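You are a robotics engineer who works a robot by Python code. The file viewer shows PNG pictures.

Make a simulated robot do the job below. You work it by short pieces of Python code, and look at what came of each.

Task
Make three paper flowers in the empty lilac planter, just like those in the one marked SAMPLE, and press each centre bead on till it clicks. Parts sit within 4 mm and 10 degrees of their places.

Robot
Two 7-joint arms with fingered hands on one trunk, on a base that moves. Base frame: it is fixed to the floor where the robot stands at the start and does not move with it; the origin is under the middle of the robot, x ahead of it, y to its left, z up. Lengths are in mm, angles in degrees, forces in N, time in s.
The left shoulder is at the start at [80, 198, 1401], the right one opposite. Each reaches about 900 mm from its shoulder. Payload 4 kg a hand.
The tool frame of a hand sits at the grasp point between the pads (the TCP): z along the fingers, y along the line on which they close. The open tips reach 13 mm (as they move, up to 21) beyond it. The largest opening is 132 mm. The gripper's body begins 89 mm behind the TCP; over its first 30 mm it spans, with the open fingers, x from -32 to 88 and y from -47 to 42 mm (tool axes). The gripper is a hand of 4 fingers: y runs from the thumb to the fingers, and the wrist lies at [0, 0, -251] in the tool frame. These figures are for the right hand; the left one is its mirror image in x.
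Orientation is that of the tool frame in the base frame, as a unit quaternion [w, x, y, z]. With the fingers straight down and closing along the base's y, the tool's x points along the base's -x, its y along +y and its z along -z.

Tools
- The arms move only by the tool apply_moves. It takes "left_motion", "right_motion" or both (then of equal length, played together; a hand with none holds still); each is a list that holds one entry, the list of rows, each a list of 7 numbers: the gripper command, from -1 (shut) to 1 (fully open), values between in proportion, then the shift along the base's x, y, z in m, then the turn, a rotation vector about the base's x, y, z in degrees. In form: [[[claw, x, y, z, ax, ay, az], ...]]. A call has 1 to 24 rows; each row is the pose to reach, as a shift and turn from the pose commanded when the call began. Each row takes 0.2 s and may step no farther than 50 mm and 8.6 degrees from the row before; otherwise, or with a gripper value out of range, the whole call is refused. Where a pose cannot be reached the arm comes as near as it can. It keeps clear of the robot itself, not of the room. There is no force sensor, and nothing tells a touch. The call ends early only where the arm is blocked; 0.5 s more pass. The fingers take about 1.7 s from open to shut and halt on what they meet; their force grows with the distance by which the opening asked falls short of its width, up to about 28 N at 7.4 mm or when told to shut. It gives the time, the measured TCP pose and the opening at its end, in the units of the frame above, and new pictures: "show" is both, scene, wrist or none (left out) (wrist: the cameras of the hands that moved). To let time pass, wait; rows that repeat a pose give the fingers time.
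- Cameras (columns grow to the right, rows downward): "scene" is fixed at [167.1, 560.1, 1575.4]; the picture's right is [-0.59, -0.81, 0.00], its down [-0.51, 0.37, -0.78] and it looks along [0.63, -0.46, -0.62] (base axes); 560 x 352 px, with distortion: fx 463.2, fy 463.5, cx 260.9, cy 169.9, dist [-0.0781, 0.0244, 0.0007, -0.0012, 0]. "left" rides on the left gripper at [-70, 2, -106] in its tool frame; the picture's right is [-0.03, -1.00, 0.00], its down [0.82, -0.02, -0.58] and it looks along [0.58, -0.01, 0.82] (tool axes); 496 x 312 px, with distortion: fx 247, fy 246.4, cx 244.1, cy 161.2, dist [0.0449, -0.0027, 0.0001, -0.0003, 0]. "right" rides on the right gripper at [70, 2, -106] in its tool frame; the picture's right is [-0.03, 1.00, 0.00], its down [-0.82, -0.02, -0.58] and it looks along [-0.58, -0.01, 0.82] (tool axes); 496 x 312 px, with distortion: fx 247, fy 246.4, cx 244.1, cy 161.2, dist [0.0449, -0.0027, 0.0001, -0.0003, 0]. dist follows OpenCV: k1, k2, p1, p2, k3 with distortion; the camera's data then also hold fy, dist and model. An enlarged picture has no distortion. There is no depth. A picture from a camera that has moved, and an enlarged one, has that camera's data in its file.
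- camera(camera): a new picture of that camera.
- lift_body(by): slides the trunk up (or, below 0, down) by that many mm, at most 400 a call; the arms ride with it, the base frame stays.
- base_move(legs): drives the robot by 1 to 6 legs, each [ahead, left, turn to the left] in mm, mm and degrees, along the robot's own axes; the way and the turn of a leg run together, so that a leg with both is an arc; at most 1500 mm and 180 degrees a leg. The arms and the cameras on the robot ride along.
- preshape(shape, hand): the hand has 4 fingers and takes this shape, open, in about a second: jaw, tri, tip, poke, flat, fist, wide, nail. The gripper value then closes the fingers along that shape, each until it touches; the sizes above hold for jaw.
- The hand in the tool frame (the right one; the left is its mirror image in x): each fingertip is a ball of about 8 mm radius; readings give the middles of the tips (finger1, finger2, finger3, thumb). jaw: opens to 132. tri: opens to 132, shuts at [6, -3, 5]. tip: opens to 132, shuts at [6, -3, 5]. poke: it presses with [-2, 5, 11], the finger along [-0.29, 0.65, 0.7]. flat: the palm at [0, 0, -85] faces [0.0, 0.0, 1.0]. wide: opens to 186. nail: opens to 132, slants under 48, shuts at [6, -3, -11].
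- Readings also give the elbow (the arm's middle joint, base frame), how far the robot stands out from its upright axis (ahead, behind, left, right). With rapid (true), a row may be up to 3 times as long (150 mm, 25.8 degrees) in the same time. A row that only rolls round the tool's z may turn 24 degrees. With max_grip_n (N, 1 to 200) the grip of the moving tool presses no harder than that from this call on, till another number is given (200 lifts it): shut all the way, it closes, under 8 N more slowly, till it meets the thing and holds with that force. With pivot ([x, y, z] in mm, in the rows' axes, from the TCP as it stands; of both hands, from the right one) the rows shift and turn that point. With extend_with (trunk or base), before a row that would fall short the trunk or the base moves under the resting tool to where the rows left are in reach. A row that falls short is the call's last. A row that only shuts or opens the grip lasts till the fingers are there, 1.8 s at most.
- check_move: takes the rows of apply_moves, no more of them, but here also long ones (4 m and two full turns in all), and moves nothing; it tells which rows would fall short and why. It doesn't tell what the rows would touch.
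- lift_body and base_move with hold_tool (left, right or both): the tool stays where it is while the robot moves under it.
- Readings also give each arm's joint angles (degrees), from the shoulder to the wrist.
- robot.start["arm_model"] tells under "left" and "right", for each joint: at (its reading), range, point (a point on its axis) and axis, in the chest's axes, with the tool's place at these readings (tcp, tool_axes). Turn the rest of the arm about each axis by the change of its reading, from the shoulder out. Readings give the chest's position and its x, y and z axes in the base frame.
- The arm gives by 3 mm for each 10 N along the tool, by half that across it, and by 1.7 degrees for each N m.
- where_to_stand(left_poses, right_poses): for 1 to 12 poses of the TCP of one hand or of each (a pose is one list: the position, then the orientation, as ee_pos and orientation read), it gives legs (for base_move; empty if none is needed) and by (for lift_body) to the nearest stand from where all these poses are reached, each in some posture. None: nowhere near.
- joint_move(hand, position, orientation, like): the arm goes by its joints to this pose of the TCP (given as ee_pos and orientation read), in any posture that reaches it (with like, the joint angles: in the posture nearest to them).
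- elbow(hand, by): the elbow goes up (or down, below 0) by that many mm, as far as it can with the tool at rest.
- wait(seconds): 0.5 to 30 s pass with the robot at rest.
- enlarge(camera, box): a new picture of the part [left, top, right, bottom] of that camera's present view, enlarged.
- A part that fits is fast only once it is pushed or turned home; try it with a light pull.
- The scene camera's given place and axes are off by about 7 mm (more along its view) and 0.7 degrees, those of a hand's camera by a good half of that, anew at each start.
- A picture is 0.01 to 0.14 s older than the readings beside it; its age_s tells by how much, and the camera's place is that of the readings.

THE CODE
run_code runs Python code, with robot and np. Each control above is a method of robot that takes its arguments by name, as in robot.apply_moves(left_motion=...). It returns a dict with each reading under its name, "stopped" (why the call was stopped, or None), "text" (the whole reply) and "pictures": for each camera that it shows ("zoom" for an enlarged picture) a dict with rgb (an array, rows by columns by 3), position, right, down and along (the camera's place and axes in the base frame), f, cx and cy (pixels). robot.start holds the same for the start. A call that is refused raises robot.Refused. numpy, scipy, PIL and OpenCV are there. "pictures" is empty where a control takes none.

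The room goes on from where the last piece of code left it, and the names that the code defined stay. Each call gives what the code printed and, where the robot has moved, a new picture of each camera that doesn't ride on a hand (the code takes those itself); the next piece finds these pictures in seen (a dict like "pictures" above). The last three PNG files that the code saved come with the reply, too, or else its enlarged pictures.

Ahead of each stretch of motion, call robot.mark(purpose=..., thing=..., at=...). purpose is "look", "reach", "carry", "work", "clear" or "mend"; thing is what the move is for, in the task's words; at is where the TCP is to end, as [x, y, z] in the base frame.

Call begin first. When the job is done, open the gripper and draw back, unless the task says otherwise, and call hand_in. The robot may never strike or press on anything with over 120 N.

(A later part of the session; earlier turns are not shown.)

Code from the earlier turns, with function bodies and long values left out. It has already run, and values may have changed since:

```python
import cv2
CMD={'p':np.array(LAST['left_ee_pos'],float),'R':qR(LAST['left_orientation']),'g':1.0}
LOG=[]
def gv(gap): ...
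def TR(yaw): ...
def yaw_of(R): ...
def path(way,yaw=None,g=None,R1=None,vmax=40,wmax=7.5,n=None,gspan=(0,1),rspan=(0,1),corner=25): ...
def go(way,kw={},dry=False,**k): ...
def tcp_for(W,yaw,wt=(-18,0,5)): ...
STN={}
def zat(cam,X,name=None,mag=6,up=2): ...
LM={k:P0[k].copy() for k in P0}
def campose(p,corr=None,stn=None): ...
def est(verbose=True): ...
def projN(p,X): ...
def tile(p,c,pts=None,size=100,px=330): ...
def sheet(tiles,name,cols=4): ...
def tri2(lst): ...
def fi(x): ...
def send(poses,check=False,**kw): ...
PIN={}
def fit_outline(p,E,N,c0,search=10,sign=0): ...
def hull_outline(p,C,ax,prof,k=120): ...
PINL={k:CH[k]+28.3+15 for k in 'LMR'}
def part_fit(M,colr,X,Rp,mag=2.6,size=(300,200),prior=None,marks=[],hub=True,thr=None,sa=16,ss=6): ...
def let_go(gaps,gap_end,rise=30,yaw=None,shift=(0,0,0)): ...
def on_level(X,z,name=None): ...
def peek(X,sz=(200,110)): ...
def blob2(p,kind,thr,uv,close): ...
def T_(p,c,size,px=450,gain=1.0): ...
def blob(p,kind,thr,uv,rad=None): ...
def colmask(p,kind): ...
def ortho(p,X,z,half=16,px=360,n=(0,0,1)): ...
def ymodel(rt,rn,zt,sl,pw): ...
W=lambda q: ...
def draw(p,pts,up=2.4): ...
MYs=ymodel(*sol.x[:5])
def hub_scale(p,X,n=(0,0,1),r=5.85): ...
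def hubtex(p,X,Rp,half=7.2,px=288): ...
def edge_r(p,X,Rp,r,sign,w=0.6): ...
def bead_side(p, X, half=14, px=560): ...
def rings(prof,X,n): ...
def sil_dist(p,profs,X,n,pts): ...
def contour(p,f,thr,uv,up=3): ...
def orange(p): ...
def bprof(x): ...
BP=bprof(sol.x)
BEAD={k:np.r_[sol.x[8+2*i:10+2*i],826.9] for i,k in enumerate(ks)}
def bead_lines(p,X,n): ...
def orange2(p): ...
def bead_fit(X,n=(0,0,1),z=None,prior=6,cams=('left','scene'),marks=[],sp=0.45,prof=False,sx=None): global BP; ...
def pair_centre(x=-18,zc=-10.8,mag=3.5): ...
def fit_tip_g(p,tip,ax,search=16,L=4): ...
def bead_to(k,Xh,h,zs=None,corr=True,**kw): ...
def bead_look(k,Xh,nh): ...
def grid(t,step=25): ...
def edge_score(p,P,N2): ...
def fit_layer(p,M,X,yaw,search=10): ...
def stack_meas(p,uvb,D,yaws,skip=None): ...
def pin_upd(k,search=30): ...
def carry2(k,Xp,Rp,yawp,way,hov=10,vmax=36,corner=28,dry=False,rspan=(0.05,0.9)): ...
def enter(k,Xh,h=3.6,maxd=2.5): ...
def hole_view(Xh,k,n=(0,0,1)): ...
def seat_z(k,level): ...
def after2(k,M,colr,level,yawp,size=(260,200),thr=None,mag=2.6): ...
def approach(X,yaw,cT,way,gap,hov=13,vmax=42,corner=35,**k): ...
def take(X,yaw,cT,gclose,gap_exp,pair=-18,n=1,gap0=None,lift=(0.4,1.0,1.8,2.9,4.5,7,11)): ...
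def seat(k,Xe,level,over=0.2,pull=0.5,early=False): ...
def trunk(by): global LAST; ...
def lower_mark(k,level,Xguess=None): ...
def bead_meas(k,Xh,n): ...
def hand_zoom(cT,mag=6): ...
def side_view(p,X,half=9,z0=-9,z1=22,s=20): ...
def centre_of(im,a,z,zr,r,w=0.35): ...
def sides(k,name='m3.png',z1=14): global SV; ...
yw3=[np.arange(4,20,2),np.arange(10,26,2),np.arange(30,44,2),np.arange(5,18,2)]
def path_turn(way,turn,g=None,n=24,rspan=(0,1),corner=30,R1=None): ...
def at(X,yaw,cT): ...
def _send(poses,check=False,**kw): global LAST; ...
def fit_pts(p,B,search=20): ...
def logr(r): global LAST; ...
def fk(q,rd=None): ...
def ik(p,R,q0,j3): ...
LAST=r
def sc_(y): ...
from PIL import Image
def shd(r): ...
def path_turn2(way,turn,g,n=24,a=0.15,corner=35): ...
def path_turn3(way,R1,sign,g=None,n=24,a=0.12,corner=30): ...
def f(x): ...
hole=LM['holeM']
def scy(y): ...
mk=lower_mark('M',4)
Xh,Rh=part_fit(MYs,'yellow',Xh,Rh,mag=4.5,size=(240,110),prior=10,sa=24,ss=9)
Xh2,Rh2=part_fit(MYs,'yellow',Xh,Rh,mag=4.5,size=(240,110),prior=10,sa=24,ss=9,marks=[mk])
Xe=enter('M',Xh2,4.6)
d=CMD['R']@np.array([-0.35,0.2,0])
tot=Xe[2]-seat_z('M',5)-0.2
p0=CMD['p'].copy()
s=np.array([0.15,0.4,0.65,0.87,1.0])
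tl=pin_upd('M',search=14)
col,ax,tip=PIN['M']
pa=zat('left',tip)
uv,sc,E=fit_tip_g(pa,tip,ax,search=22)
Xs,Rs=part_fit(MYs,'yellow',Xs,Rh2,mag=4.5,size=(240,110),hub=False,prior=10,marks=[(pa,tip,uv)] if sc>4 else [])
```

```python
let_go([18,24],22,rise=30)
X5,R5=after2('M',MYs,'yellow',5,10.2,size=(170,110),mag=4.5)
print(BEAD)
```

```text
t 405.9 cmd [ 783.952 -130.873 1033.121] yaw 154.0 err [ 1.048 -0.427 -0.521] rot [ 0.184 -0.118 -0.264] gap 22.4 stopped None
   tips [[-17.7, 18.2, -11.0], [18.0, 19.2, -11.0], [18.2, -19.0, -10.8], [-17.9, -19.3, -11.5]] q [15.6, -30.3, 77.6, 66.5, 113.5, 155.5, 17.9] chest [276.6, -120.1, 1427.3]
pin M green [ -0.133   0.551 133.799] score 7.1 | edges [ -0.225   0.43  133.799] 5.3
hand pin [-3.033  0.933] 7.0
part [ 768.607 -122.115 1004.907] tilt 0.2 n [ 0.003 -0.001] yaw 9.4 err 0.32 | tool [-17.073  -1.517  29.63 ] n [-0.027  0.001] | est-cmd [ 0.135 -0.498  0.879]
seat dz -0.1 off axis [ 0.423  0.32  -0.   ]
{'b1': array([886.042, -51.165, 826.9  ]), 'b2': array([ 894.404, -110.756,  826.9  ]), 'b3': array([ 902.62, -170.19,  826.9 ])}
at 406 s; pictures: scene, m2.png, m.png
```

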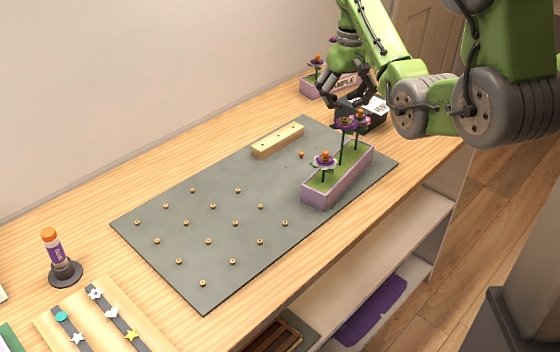

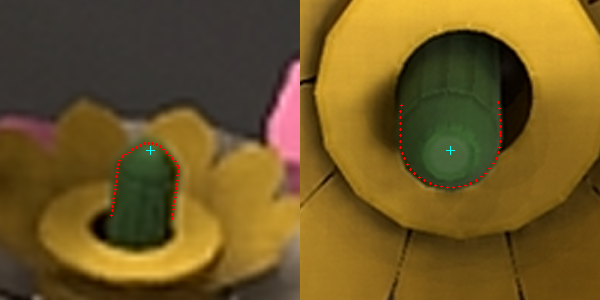

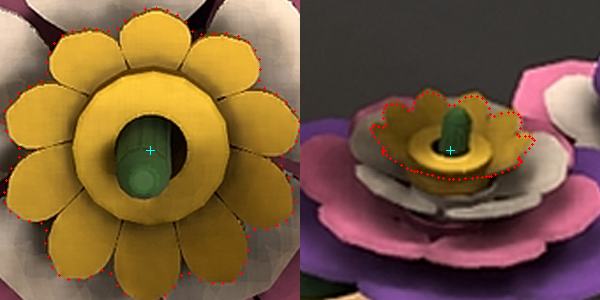

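```python
print(LOG[-1]['cmd'])
def show(i):
    e=LOG[i]; c=e['cmd']; r=e['r']
    p=[x for x in c if np.shape(x)==(3,)][0]; R_=[x for x in c if np.shape(x)==(3,3)][0]; g=[x for x in c if np.shape(x)==()]
    tp=np.array(r['left_fingertips'])
    print(i,'t %.0f'%r['time_s'],p.round(1),'yaw %.0f'%yaw_of(R_),'g',[round((float(x)+1)*66,1) for x in g],'err',(np.array(r['left_ee_pos'])-p).round(1),'near %.1f far %.1f'%((tp[0,1]-tp[3,1])/2,(tp[1,1]-tp[2,1])/2),'tipz',tp[:,2].round(0))
for i in list(range(62,84))+list(range(124,140)): show(i)
print(BP, PINL, PIN['R'], PIN['L'])
```

```text
(array([ 783.952, -130.873, 1033.121]), array([[ 0.898, -0.438, -0.032],
       [-0.438, -0.899,  0.01 ],
       [-0.033,  0.005, -0.999]]), -0.6666666666666667)
62 t 148 [757.1 -60.1 961.9] yaw 125 g [0.0] err [-0.4  0.5 -0. ] near 19.2 far 7.2 tipz [-10. -11. -11. -10.]
63 t 150 [757.8 -60.3 943.7] yaw 125 g [0.0] err [ 0.7 -0.7 -0.6] near 19.2 far 7.2 tipz [-10. -11. -11. -10.]
64 t 153 [757.8 -60.3 971.7] yaw 125 g [29.0] err [-0.3  1.4 -0.4] near 22.4 far 21.6 tipz [-10. -10. -11. -11.]
65 t 155 [866.5  -2.9 844.8] yaw 127 g [25.0] err [ 0.2  0.2 -0.8] near 20.2 far 20.9 tipz [-11. -11. -11. -11.]
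66 t 157 [866.4  -3.  832.3] yaw 128 g [0.0] err [ 1.1  2.7 -0.8] near 6.8 far 6.2 tipz [ -9. -10. -10. -10.]
67 t 159 [866.4  -3.  841.3] yaw 128 g [0.0] err [ 0.6  0.2 -0.2] near 6.7 far 6.2 tipz [-10. -10. -10. -11.]
68 t 161 [860.4  -8.6 841.3] yaw 128 g [24.0] err [ 0.9  1.  -0.9] near 19.6 far 19.9 tipz [-10. -11. -11. -11.]
69 t 164 [859.9  -9.  829. ] yaw 128 g [0.0] err [0.7 0.5 0.8] near 6.1 far 16.2 tipz [-10. -11. -11. -11.]
70 t 165 [859.9  -9.  839. ] yaw 128 g [0.0] err [ 0.9  0.4 -1. ] near 6.8 far 15.0 tipz [-10. -11. -11. -10.]
71 t 168 [749.2 -27.8 962.8] yaw 83 g [0.0] err [-0.5  0.7 -0.7] near 6.8 far 15.0 tipz [-10. -11. -11. -10.]
72 t 170 [748.  -27.  947.3] yaw 83 g [0.0] err [1.2 1.3 5.2] near 6.8 far 14.2 tipz [-10. -11. -12. -10.]
73 t 170 [747.9 -27.9 952.8] yaw 83 g [0.0] err [ 0.5  0.4 -0.2] near 6.8 far 15.1 tipz [-10. -11. -11. -10.]
74 t 172 [747.9 -27.9 946.8] yaw 83 g [0.0] err [ 1.5  0.2 -0.4] near 6.8 far 15.1 tipz [-10. -11. -11. -10.]
75 t 175 [755.9 -27.9 976.8] yaw 100 g [24.0] err [ 0.8  1.9 -0.5] near 20.0 far 19.4 tipz [-10. -11. -10. -11.]
76 t 177 [890.4 -68.6 850.3] yaw 104 g [21.0] err [ 1.2  0.3 -0.5] near 18.4 far 17.8 tipz [-12. -12. -11. -11.]
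77 t 179 [888.9 -68.1 838. ] yaw 104 g [0.0] err [ 0.6  1.2 -1.1] near 12.5 far 7.0 tipz [-10. -11. -12. -10.]
78 t 180 [888.9 -68.1 850. ] yaw 104 g [0.0] err [ 0.   1.2 -0.8] near 12.5 far 7.8 tipz [-10. -11. -11. -10.]
79 t 183 [751.9 -62.9 975.6] yaw 112 g [0.0] err [ 0.1 -0.   0.5] near 12.5 far 7.8 tipz [-10. -11. -11. -10.]
80 t 184 [751.8 -63.4 963.5] yaw 112 g [0.0] err [ 0.4 -0.6  0.1] near 12.5 far 7.8 tipz [-10. -11. -11. -10.]
81 t 185 [751.6 -63.2 958.7] yaw 112 g [0.0] err [ 0.6 -0.4 -1.6] near 12.5 far 7.8 tipz [-10. -11. -11. -10.]
82 t 187 [751.6 -63.2 953.2] yaw 112 g [0.0] err [-0.4  0.3  0.8] near 11.6 far 7.8 tipz [-11. -11. -11. -11.]
83 t 187 [751.6 -63.2 949.7] yaw 112 g [0.0] err [0.7 0.6 3.4] near 11.7 far 7.8 tipz [-11. -11. -11. -11.]
124 t 282 [ 908.2 -187.3  850.3] yaw 108 g [21.0] err [1.3 1.6 0.6] near 17.9 far 18.4 tipz [-11. -11. -11. -10.]
125 t 284 [ 905.9 -186.6  837.2] yaw 108 g [0.0] err [1.2 0.2 0.6] near 12.3 far 6.9 tipz [-11.  -9. -10. -11.]
126 t 286 [ 905.9 -186.6  849.2] yaw 108 g [0.0] err [ 1.1 -0.9 -0.5] near 12.4 far 7.4 tipz [-10. -11. -10. -11.]
127 t 288 [ 799.7 -217.3 1005.9] yaw 116 g [0.0] err [ 2.2  0.2 -1.1] near 6.4 far 6.2 tipz [-11. -10. -10. -11.]
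128 t 294 [ 885.2 -176.2  850.5] yaw 19 g [23.0] err [1.6 0.9 0.2] near 18.6 far 19.1 tipz [-11. -11. -11. -11.]
129 t 300 [ 882.4 -176.3  830.2] yaw 19 g [7.0] err [0.6 1.3 0.3] near 13.6 far 13.8 tipz [-12. -11. -10. -11.]
130 t 301 [ 882.4 -176.3  844.2] yaw 19 g [7.0] err [1.6 0.3 0.2] near 13.6 far 13.8 tipz [-12. -11. -10. -11.]
131 t 304 [ 809.9 -201.9  991.1] yaw -6 g [7.0] err [1.8 1.1 0.5] near 13.6 far 13.8 tipz [-12. -11. -10. -11.]
132 t 304 [ 807.8 -202.6  985.6] yaw -6 g [7.0] err [ 2.7  0.4 -0.6] near 13.6 far 13.8 tipz [-12. -11. -10. -11.]
133 t 306 [ 807.6 -202.7  980.6] yaw -6 g [7.0] err [-0.1  0.5  0.4] near 13.6 far 13.8 tipz [-12. -11. -10. -11.]
134 t 307 [ 805.8 -200.7  974.8] yaw -6 g [7.0] err [1.8 0.3 0.4] near 8.2 far 12.3 tipz [-15. -12. -13. -13.]
135 t 308 [ 805.8 -200.7  971.3] yaw -6 g [7.0] err [ 0.8 -1.7  3. ] near 8.2 far 12.3 tipz [-15. -12. -13. -13.]
136 t 309 [ 805.8 -200.7  978.9] yaw -6 g [7.0] err [-0.2 -0.7 -0.9] near 8.2 far 12.2 tipz [-15. -12. -11. -13.]
137 t 310 [ 805.6 -200.8  975.5] yaw -9 g [7.0] err [ 2.4 -1.4  0.3] near 8.2 far 12.2 tipz [-15. -12. -11. -13.]
138 t 312 [ 805.6 -200.8 1015.5] yaw -9 g [28.0] err [ 0.5  1.  -0.6] near 22.1 far 22.0 tipz [-10. -11. -10. -10.]
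139 t 318 [889.6 279.1 849. ] yaw -142 g [27.0] err [1.  1.7 0.2] near 22.1 far 21.4 tipz [-10. -10. -10. -10.]
[[(0, np.float64(3.8959626963873912)), (11, np.float64(3.8959626963873912))], [(np.float64(9.408189047702617), np.float64(6.911074725531092)), (np.float64(12.705105036842186), np.float64(7.319791665009315)), (np.float64(17.16928223150031), np.float64(6.112324630901774)), (np.float64(17.769282231500313), np.float64(3.361778546995976))]] {'L': 88.6, 'M': 148.8, 'R': 118.6} (array([ 790.743, -199.512,  951.581]), array([0., 0., 1.]), array([ 790.743, -199.512,  981.281])) (array([746.194, -46.228, 921.31 ]), array([ 0.003, -0.003,  1.   ]), array([746.275, -46.322, 951.01 ]))
at 406 s; pictures: none, as the robot has not moved
```

```python
THING='centre bead'
cB=(-18,0,3.4)
T=tcp_for(BEAD['b2'],170,cB)
for j3 in (20,35,50):
    q,a,b,c=ik(T,TR(170),[22,15,j3,45,150,100,20],j3); pts=fk(q)[0]; W=pts@np.array(LAST['chest axes'])+np.array(LAST['chest position']); print(q.round(0),W[3:6].round(0).tolist())
robot.mark(purpose='reach',thing=THING,at=[float(a) for a in T])
go([(870,-118,1028),(T[0],T[1],960),T+[0,0,18]],yaw=170,g=gv(23),vmax=40,corner=30)
Xb,nb=bead_fit(BEAD['b2'],z=826.9,prior=1.5)
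```

```text
[ 23.  14.  20.  51. 148. 103.  61.] [[619.0, -45.0, 1147.0], [711.0, -67.0, 1102.0], [912.0, -114.0, 1085.0]]
[ 23.  10.  35.  37. 150.  97.  64.] [[624.0, -47.0, 1167.0], [713.0, -67.0, 1117.0], [912.0, -114.0, 1085.0]]
[ 23.   8.  50.  17. 154.  89.  67.] [[635.0, -49.0, 1201.0], [718.0, -68.0, 1140.0], [912.0, -114.0, 1085.0]]
t 408.4 cmd [ 912.131 -113.882  848.3  ] yaw 170.0 err [-0.431  0.282  0.1  ] rot [-0.104  0.124 -0.327] gap 22.6 stopped None
   tips [[-18.0, 20.1, -10.2], [18.1, 19.6, -10.8], [18.2, -19.0, -10.8], [-17.9, -19.3, -11.5]] q [23.3, 12.2, 22.6, 53.5, 145.9, 107.2, 58.6] chest [279.0, -119.8, 1427.4]
bead [ 894.548 -110.868  826.95 ] tilt 0.2 [-0.001 -0.004] | tool [-17.808  -0.609  21.761] [-0.002  0.006] | est-cmd [-0.124 -0.746  0.378] res [1.08, 0.42]
at 408 s; pictures: scene, m.png
```

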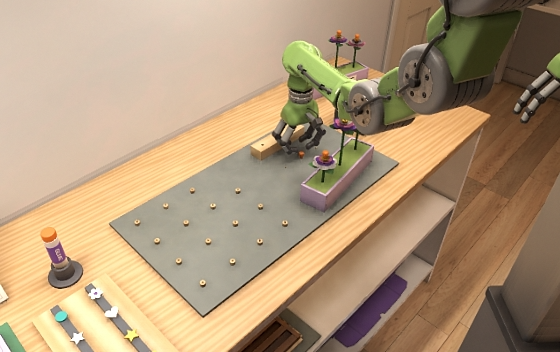

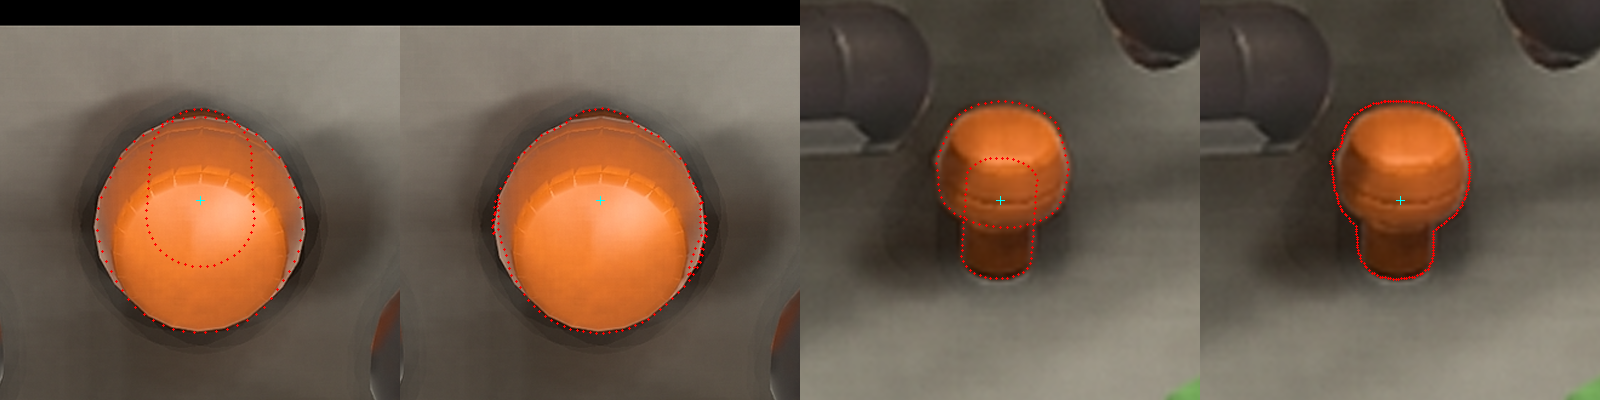

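```python
take(Xb,170,(-18,-0.3,3.5),gv(7),13.8,n=2,gap0=20,lift=(0.6,1.5,3,5,8,11,14))
t,R=est(False); Xq=t+R@np.array([-18,-0.3,3.5])
Xq,nq=bead_fit(Xq,prior=5)
```

```text
t 410.7 cmd [ 912.347 -113.543  830.072] yaw 170.3 err [ 0.153  0.843 -0.472] rot [-0.178  0.247 -0.07 ] gap 11.3 stopped None
   tips [[-18.3, 13.3, -10.8], [17.7, 11.9, -12.1], [17.9, -10.7, -11.7], [-17.2, -15.0, -10.8]] q [23.3, 14.3, 19.5, 51.2, 148.1, 102.6, 61.2] chest [279.1, -119.8, 1427.4]
half width 14.15 expected 13.8
t 412.4 cmd [ 912.347 -113.543  844.072] yaw 170.3 err [-0.547 -0.657 -1.172] rot [-0.178  0.247 -0.07 ] gap 11.1 stopped None
   tips [[-18.3, 13.3, -10.8], [17.9, 11.6, -11.9], [17.9, -10.7, -11.7], [-17.2, -15.0, -10.8]] q [23.2, 12.9, 21.6, 52.9, 146.6, 105.9, 59.8] chest [279.0, -119.8, 1427.4]
bead [ 893.026 -109.93   841.618] tilt 0.9 [-0.015 -0.005] | tool [-18.978  -0.899   1.635] [-0.015  0.007] | est-cmd [-0.773 -0.515 -0.84 ] res [1.78, 0.42]
at 412 s; pictures: scene, m.png
```

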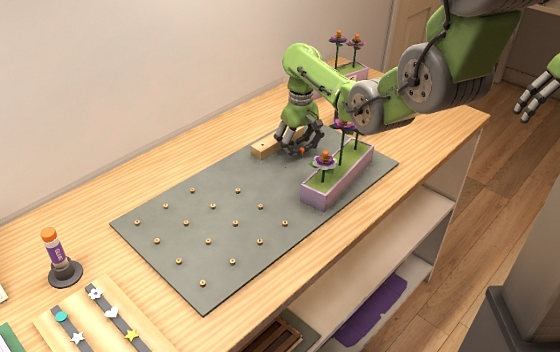

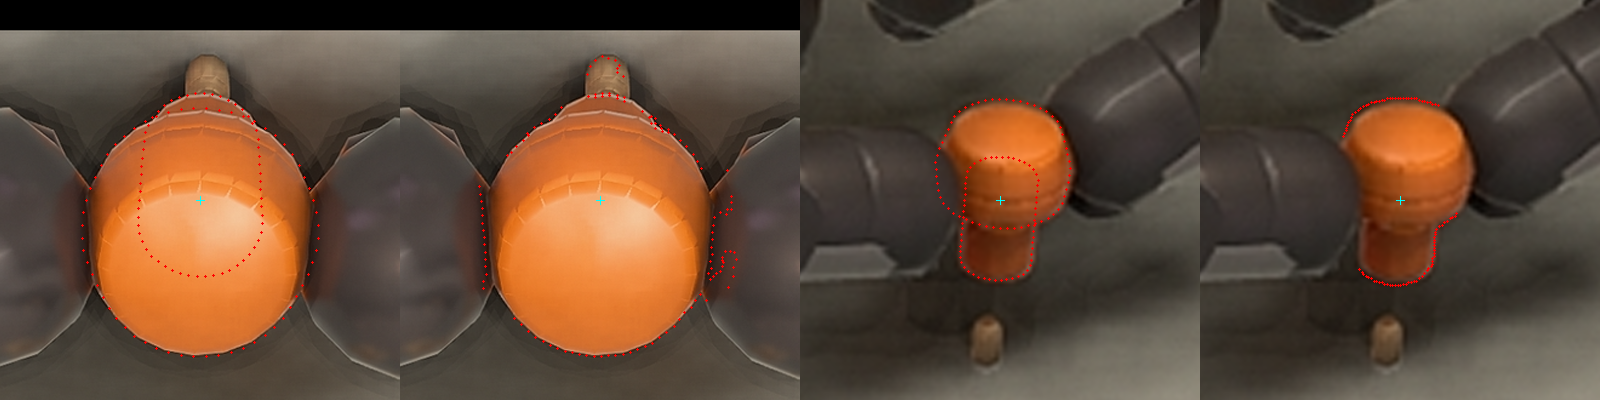

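```python
hz0=hand_zoom((-18,0,-5))
cTb=np.array([-18.4,-0.8,2.8]); tip=PIN['M'][2]
T=tip+[0,0,8.5]-CMD['R']@cTb; print(T)
robot.mark(purpose='carry',thing=THING,at=[float(a) for a in T-[0,0,14]])
go([(908,-114,950),(865,-119,T[2]+12),(820,-122,T[2]+10),T],vmax=30,corner=28)
t,R=est(False); Xh=t+R@cTb
hz1=hand_zoom((-18,0,-5)); Image.fromarray(np.hstack([hz0['rgb'],hz1['rgb']])).save('h.png')
Xh,nh=bead_meas('M',Xh,(0,0,1))
```

```text
[ 786.171 -126.305 1022.637]
t 415.3 cmd [ 786.171 -126.305 1022.637] yaw 170.3 err [-0.871  0.805  1.063] rot [-0.083  0.009 -0.07 ] gap 11.1 stopped None
   tips [[-18.3, 13.3, -10.8], [17.9, 11.6, -11.9], [17.9, -10.7, -11.7], [-17.2, -15.0, -10.8]] q [16.4, -27.3, 67.1, 76.4, 111.9, 157.1, 32.2] chest [278.2, -119.3, 1427.3]
pin M green [ -0.133   0.551 133.799] score 7.2 | edges [ -0.105   0.471 133.799] 3.6
hand pin [ -4.1   -21.367] 4.452868429528998
bead [ 769.124 -121.863 1020.43 ] tilt 2.2 [-0.004 -0.038] | tool [-18.855  -1.265   2.682] [0.004 0.036] | est-cmd [ 1.314 -0.026  0.484] res [6.5, 0.4]
base - tip [0.831 0.513 9.127]
at 415 s; pictures: scene, h.png, m2.png, m.png
```

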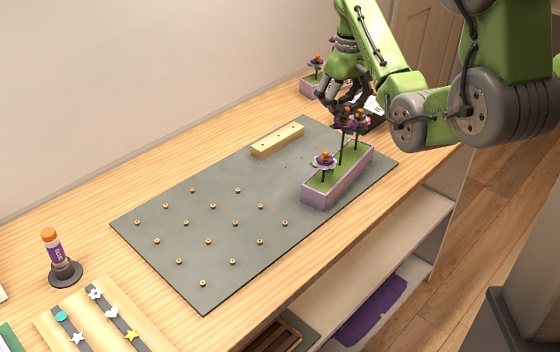

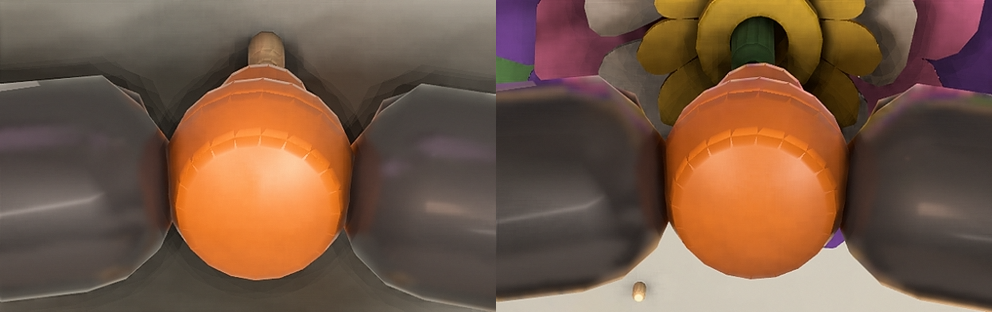

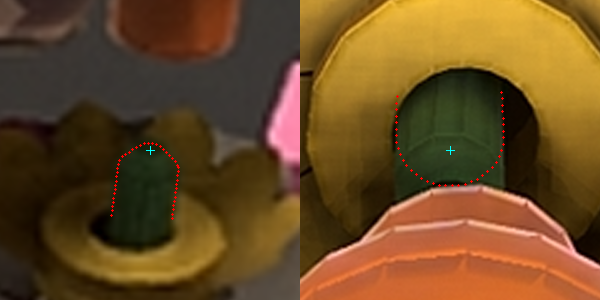

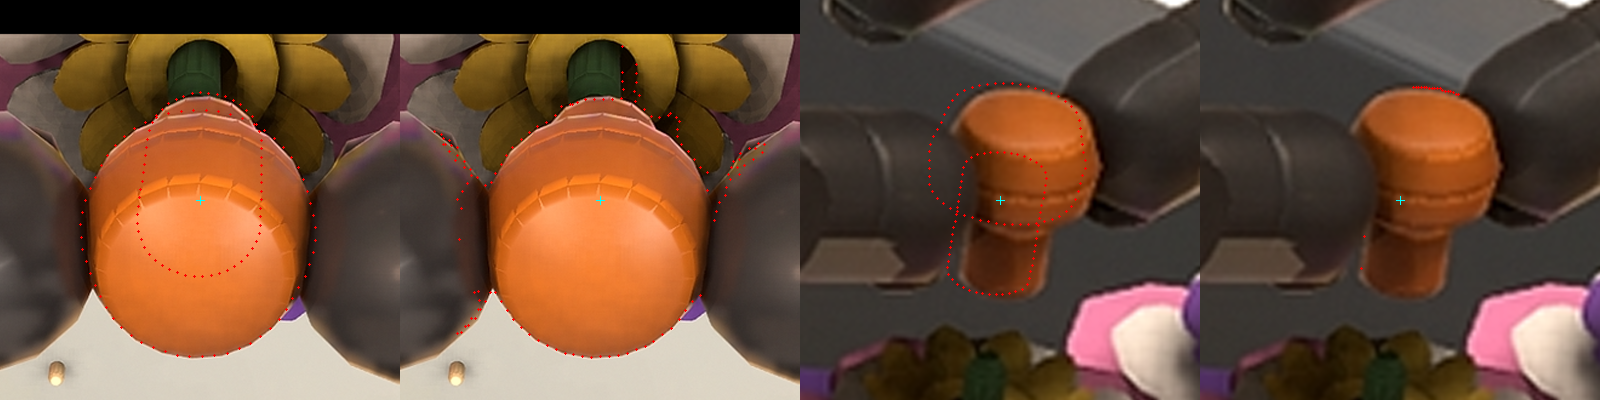

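```python
STN.pop(('left',len(LOG)-1),None)
sides('M',z1=28)
```

```text
left [-0.134 -0.991  0.   ]
scene [-0.749 -0.663  0.   ]
at 415 s; pictures: m3.png
```

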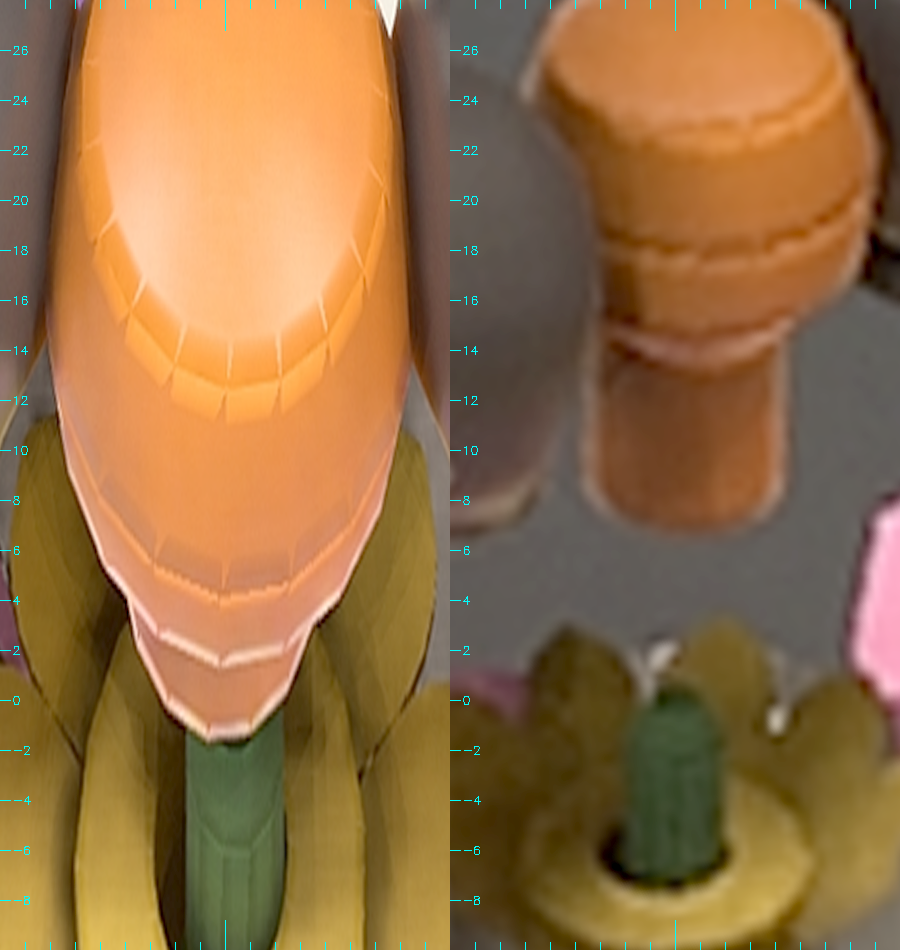

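```python
tip=PIN['M'][2]; Xh=tip+np.array([-1.13,0.74,10.1])
p0=CMD['p'].copy(); d=np.array([1.13,-0.74,0])
send([(p0+d*f-[0,0,z],CMD['R'],CMD['g']) for f,z in ((0.6,2.2),(1,5.2),(1,7.6))])
Xh=tip+np.array([0,0,2.5])
def sides2(k,z0=-14,z1=16):
    tip=PIN[k][2]; ims=[]
    for cam in ('left','scene'):
        p=zat(cam,tip+[0,0,0]); im,a,z,e=side_view(p,tip,z0=z0,z1=z1,s=25); q=(255*(im/255.)**0.6).astype(np.uint8)
        for k_ in range(z0+2,z1,2): v=int((z1-k_)*25); cv2.line(q,(0,v),(10,v),(0,255,255)); cv2.putText(q,str(k_),(12,v+4),0,0.4,(0,255,255))
        for k_ in range(-8,9): u_=225+k_*25; cv2.line(q,(u_,0),(u_,8 if k_ else 30),(0,255,255)); cv2.line(q,(u_,q.shape[0]-(8 if k_ else 30)),(u_,q.shape[0]),(0,255,255))
        ims.append(q); print(cam,e)
    sheet(ims,'m3.png')
sides2('M')
```

```text
t 416.3 cmd [ 787.301 -127.045 1015.037] yaw 170.3 err [ 0.499 -1.355 -0.837] rot [0.05  0.228 0.044] gap 11.1 stopped None
   tips [[-18.3, 13.3, -10.8], [17.9, 11.6, -11.9], [17.9, -10.7, -11.7], [-17.2, -15.0, -10.8]] q [16.3, -26.0, 64.5, 77.2, 113.2, 155.8, 33.5] chest [278.3, -119.3, 1427.3]
left [-0.101 -0.995  0.   ]
scene [-0.749 -0.663  0.   ]
at 416 s; pictures: scene, m3.png
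```

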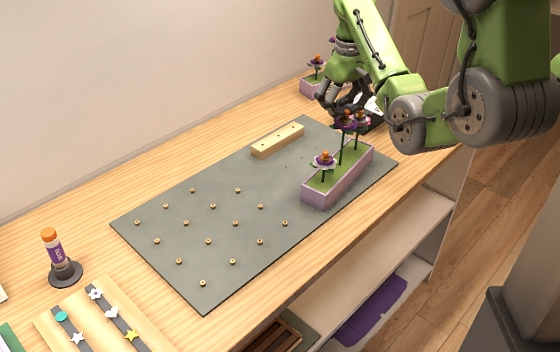

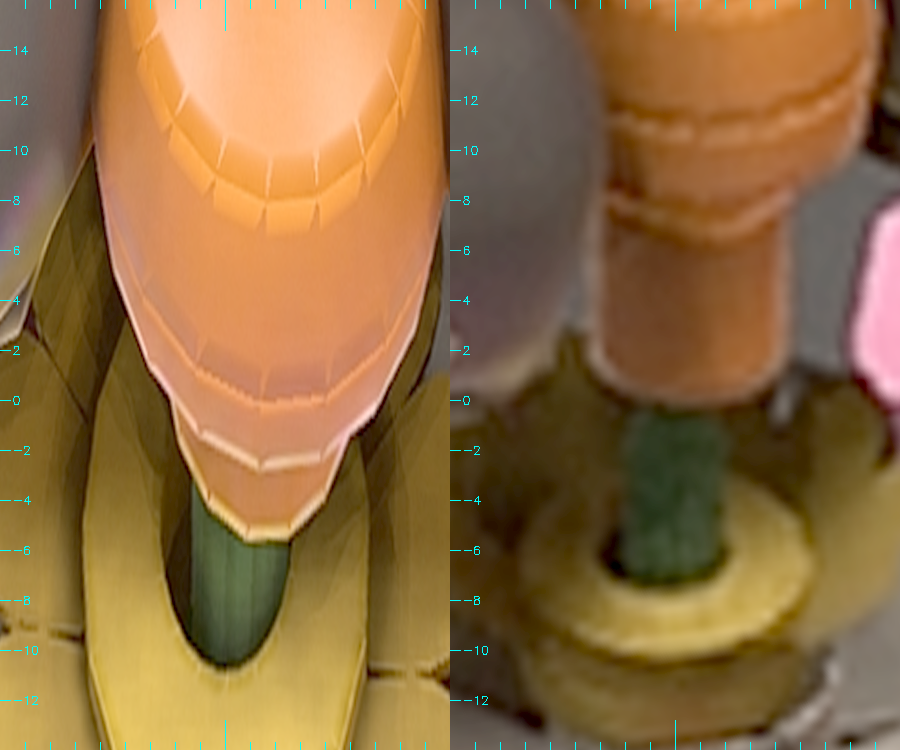

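```python
p0=CMD['p'].copy(); d=np.array([0.08,0.65,0])
send([(p0+d-[0,0,z],CMD['R'],CMD['g']) for z in (0.4,1.4,2.8,4.2)])
sides2('M')
```

```text
t 417.4 cmd [ 787.381 -126.395 1010.837] yaw 170.3 err [ 1.019 -0.005  0.263] rot [0.05  0.228 0.044] gap 11.1 stopped None
   tips [[-18.3, 13.3, -10.8], [17.9, 11.6, -11.9], [17.9, -10.7, -11.7], [-17.2, -15.0, -10.8]] q [16.4, -26.0, 63.9, 76.8, 115.7, 152.8, 36.0] chest [277.7, -121.9, 1430.4]
left [-0.135 -0.991  0.   ]
scene [-0.749 -0.663  0.   ]
at 417 s; pictures: scene, m3.png
```

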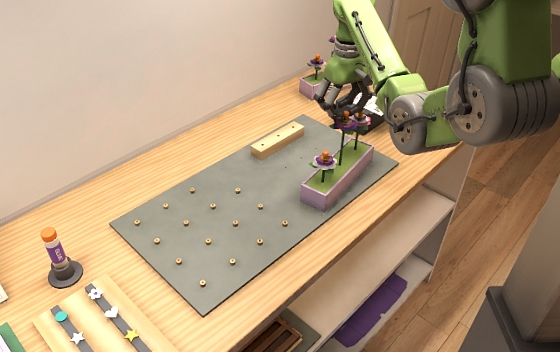

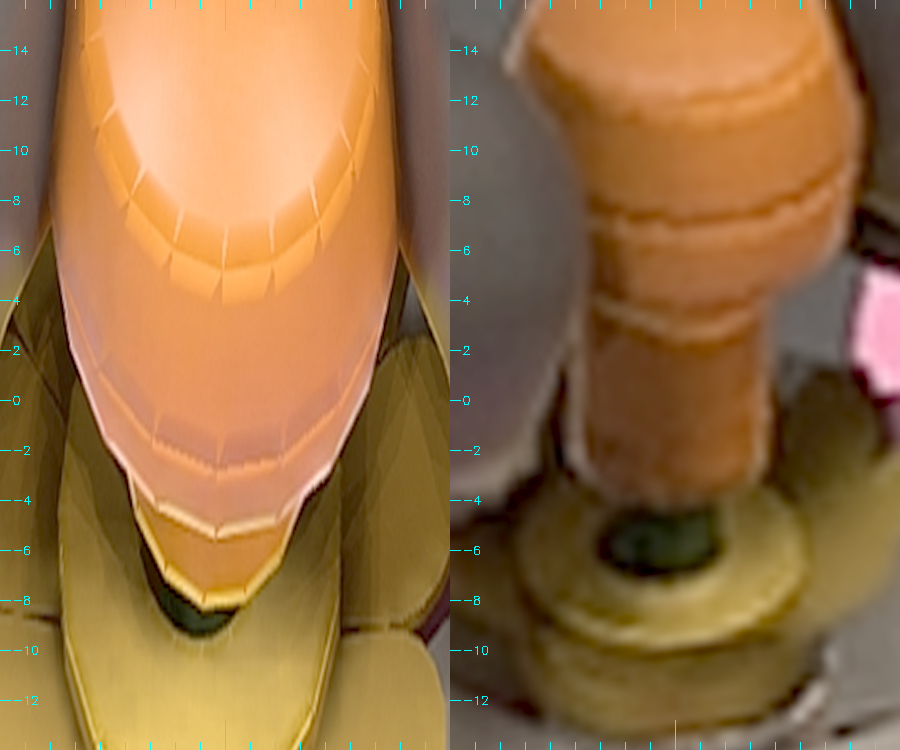

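```python
p0=CMD['p'].copy(); PB0=p0.copy()
robot.mark(purpose='work',thing=THING,at=[float(a) for a in p0-[0,0,10.2]])
send([(p0-[0,0,z],CMD['R'],gv(6)) for z in (0.6,1.6,3.0,4.6,6.2,7.8,9.2,10.2)],max_grip_n=8)
sides2('M',z0=-20,z1=14)
```

```text
t 419.6 cmd [ 787.381 -126.395 1000.637] yaw 170.3 err [-1.281  1.295  2.963] rot [0.04  0.114 0.044] gap 7.5 stopped None
   tips [[-18.1, 12.0, -11.6], [17.9, 7.2, -13.4], [17.9, -6.8, -13.1], [-18.4, -13.2, -12.3]] q [16.5, -25.3, 61.4, 77.8, 117.1, 151.2, 37.2] chest [276.3, -118.8, 1429.6]
left [-0.138 -0.99   0.   ]
scene [-0.749 -0.663  0.   ]
at 420 s; pictures: scene, m3.png
```

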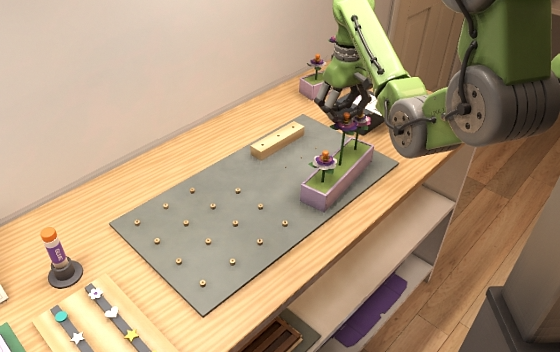

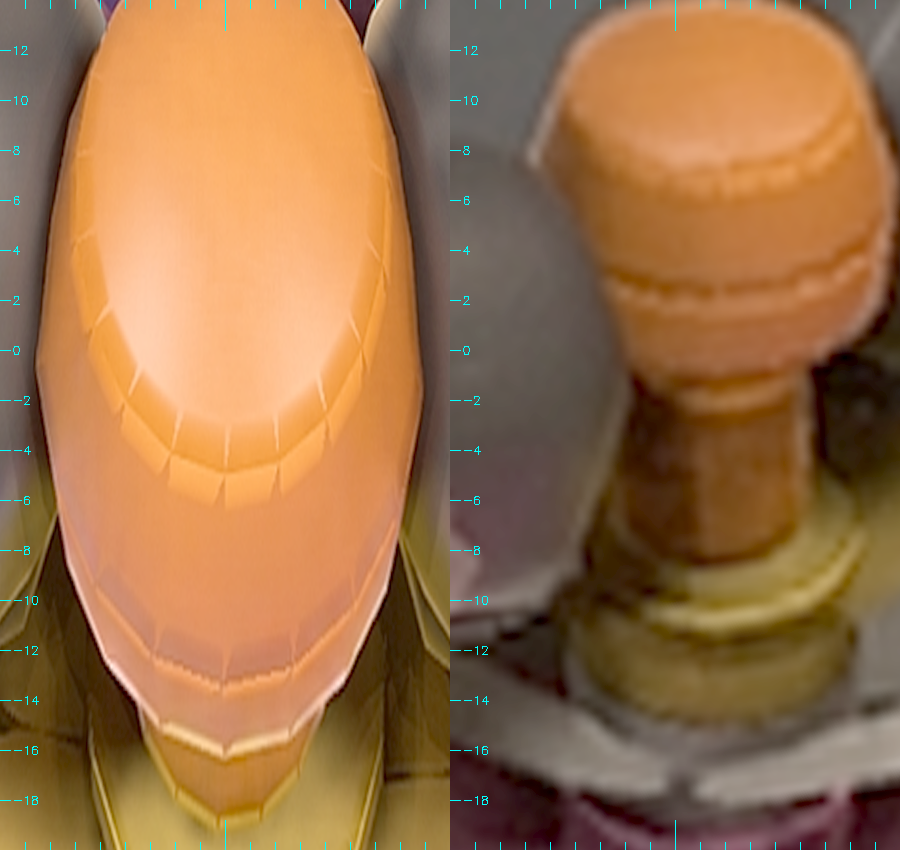

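```python
p1=CMD['p'].copy()
send([(p1+[0,0,z],CMD['R'],CMD['g']) for z in (2.5,5,7,8.2)])
sides2('M',z0=-30,z1=16)
```

```text
t 421.0 cmd [ 787.381 -126.395 1008.837] yaw 170.3 err [ 0.819 -0.305 -0.637] rot [0.05  0.228 0.044] gap 7.2 stopped None
   tips [[-17.5, 11.3, -9.8], [17.8, 9.0, -12.2], [18.1, -7.3, -12.7], [-18.5, -13.5, -10.8]] q [16.4, -25.8, 63.0, 77.3, 116.1, 152.4, 36.3] chest [278.2, -121.2, 1429.7]
left [-0.12  -0.993  0.   ]
scene [-0.749 -0.663  0.   ]
at 421 s; pictures: scene, m3.png
```

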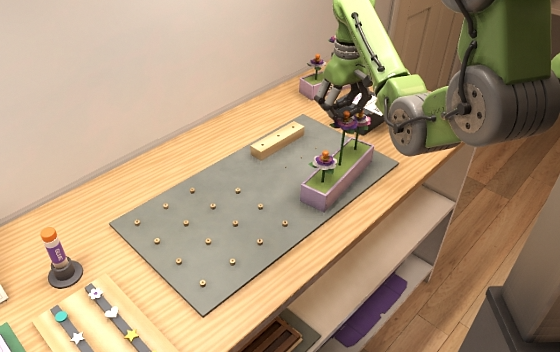

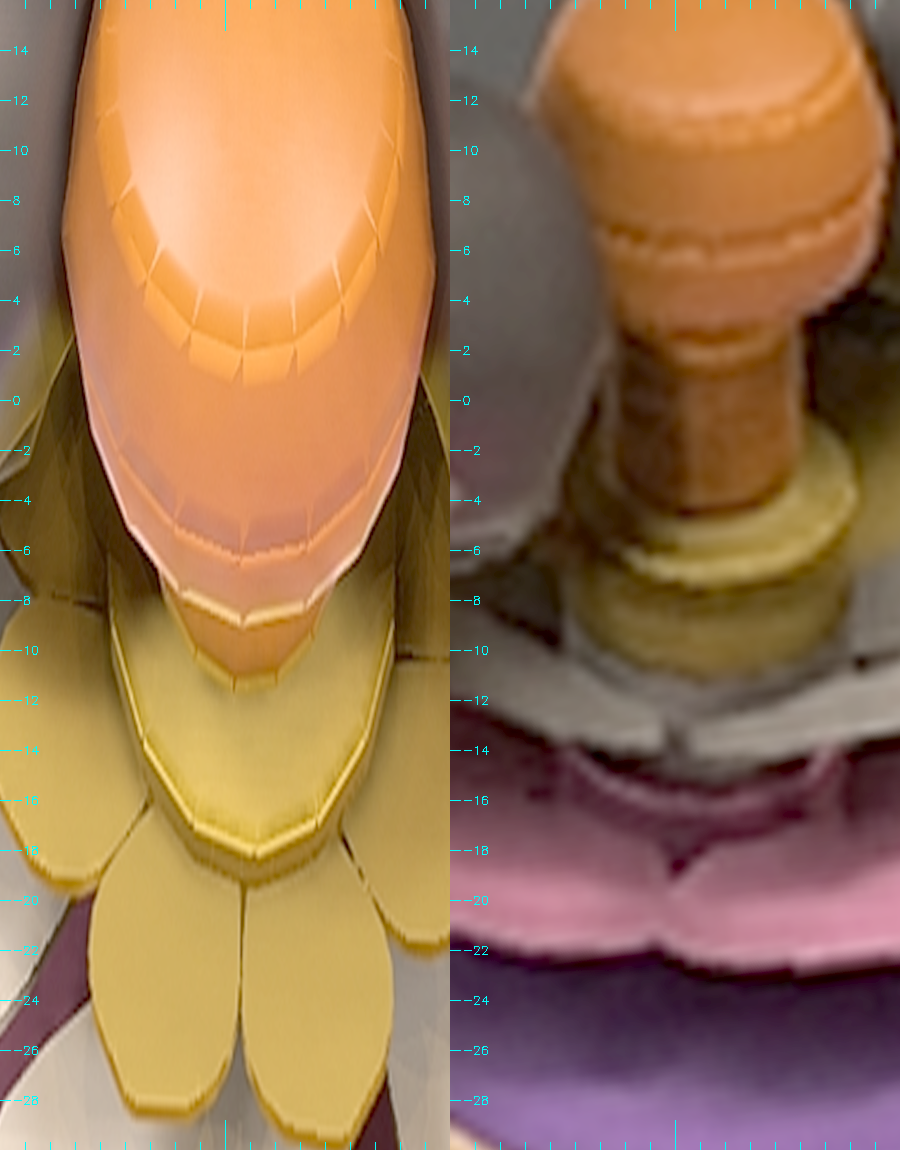

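```python
p2=CMD['p'].copy(); d=np.array([0.9,0.2,0])
send([(p2+d*f-[0,0,z],CMD['R'],CMD['g']) for f,z in ((0.6,1.2),(1,2.5),(1,3.4))])
sides2('M',z0=-30,z1=16)
```

```text
t 421.9 cmd [ 788.281 -126.195 1005.437] yaw 170.3 err [-0.181 -0.105 -0.137] rot [0.05  0.228 0.044] gap 7.1 stopped None
   tips [[-17.5, 11.3, -9.8], [17.8, 9.0, -12.2], [18.1, -7.3, -12.7], [-17.6, -13.4, -10.4]] q [16.5, -25.4, 62.2, 77.5, 116.6, 151.8, 36.7] chest [278.3, -121.1, 1429.7]
left [-0.138 -0.991  0.   ]
scene [-0.749 -0.663  0.   ]
at 422 s; pictures: scene, m3.png
```

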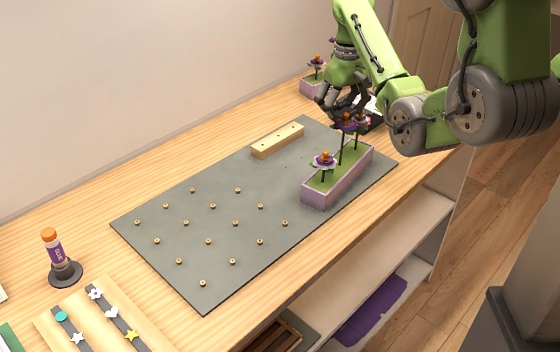

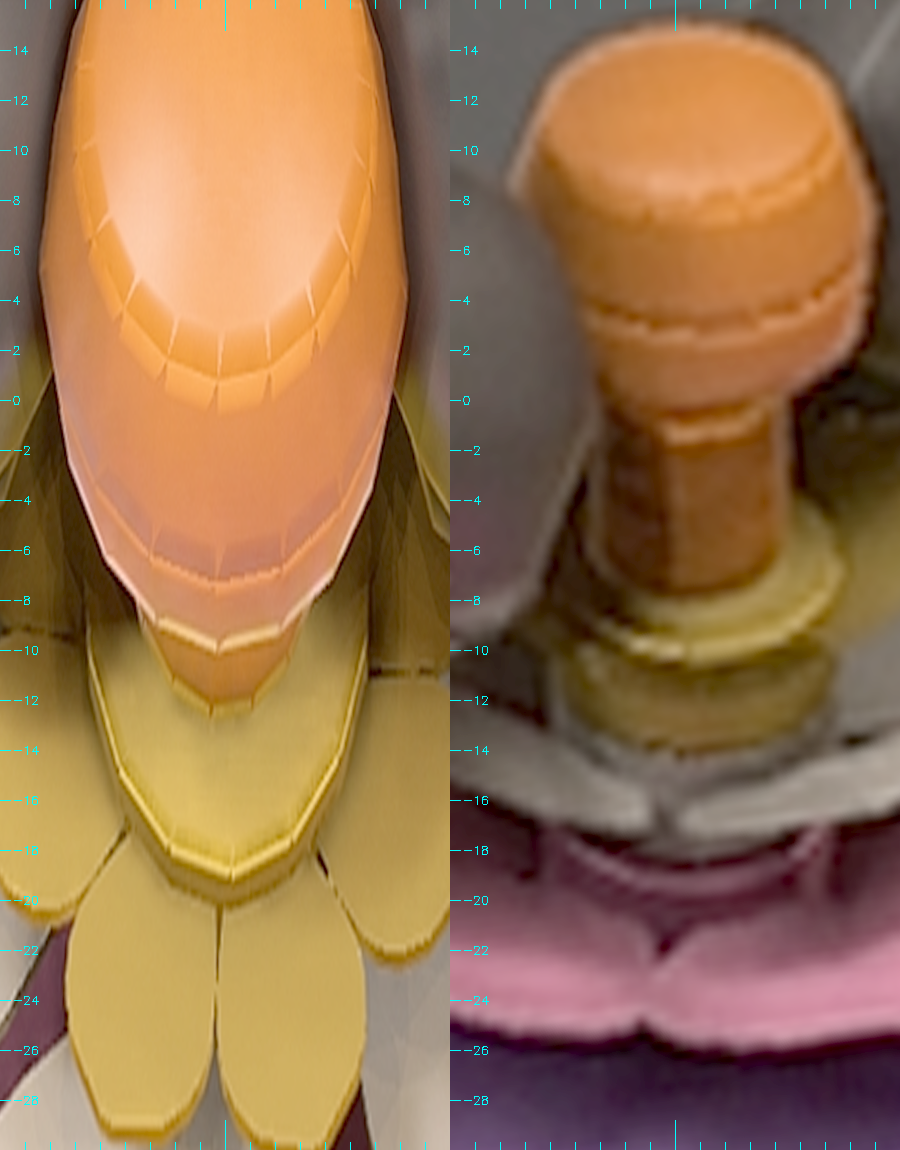

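```python
p0=CMD['p'].copy(); Rc=CMD['R']; pe=p0+[0,0,42]
robot.mark(purpose='clear',thing=THING,at=[float(a) for a in pe])
ps=[(p0,Rc,gv(g)) for g in (16,28)]
keep=dict(CMD); CMD['g']=gv(28); ps+=path([p0+[0,0,21],pe],g=gv(40),vmax=14,gspan=(0.4,1),corner=4); CMD.update(keep)
send(ps,max_grip_n=1)
print(yw3)
tip=PIN['M'][2]; Xb=tip+[0,0,-5.1]
pS=zat('scene',Xb); o=campose(pS)[0]; C=Xb+[0,0,13]
tM=stack_meas(pS,projN(pS,C)[0],np.linalg.norm(C-o),yw3)
pa=zat('left',Xb+[0,0,-8],mag=2.2)
sheet([tM,tile(pa,projN(pa,Xb+[0,0,-8])[0],None,330,640)],'m.png')
```

```text
t 425.0 cmd [ 788.281 -126.195 1047.437] yaw 170.3 err [-0.681  0.295  0.663] rot [0.04  0.114 0.044] gap 37.1 stopped None
   tips [[-17.7, 28.5, -10.6], [19.5, 28.4, -11.2], [17.6, -27.5, -9.5], [-18.7, -28.1, -10.6]] q [16.5, -29.9, 75.7, 71.3, 109.3, 160.0, 29.4] chest [278.2, -121.1, 1429.7]
[array([ 4,  6,  8, 10, 12, 14, 16, 18]), array([10, 12, 14, 16, 18, 20, 22, 24]), array([30, 32, 34, 36, 38, 40, 42]), array([ 5,  7,  9, 11, 13, 15, 17])]
[ 766.042 -124.856 1006.811] [(np.float64(0.09), np.float64(3.6), 4), (np.float64(-4.61), np.float64(4.3), 10), (np.float64(-9.38), np.float64(5.3), 34), (np.float64(-13.99), np.float64(4.0), 11)]
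at 425 s; pictures: scene, m.png
```

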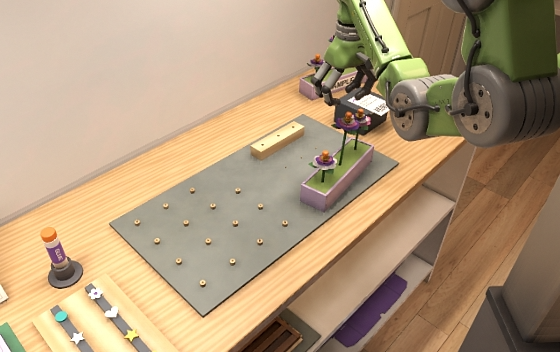

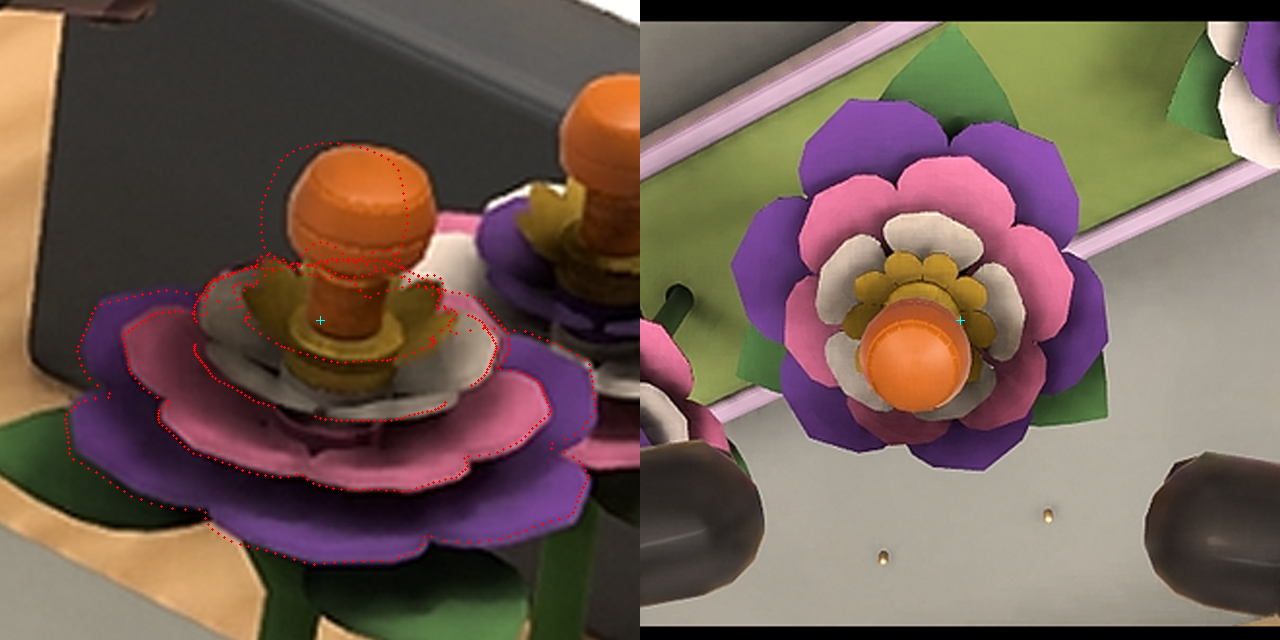

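```python
hole=LM['holeM']
X0=np.array([767.5,-128,1006.2])
pS=zat('scene',X0+[0,0,10]); pa=zat('left',X0+[0,0,10])
out=[];tl=[]
for p,srch in ((pS,22),(pa,40)):
    c0,E,N=hull_outline(p,X0,[0,-0.04,1],[(r,z) for z,r in BP[1]]); c,sc=fit_outline(p,E,N,c0,srch); out.append((p,c)); tl.append(tile(p,c,E+c,p['f']/(6 if p is pa else 22),450)); print(c-c0,sc)
Xb,e=tri2(out); print(Xb,e,Xb-hole)
pS2=zat('scene',hole+[0,0,70],mag=2.6)
P=np.array([hole+[0,0,z] for z in range(0,150,5)])
tl.append(tile(pS2,projN(pS2,hole+[0,0,70])[0],projN(pS2,P),230,450))
sheet(tl,'m.png')
```

```text
[3.033 3.767] 5.840783121269944
[  3.6 -20.8] 4.1901680314369525
[ 765.387 -127.381 1005.87 ] 0.3 [ -3.012  -4.534 128.367]
at 425 s; pictures: m.png
```

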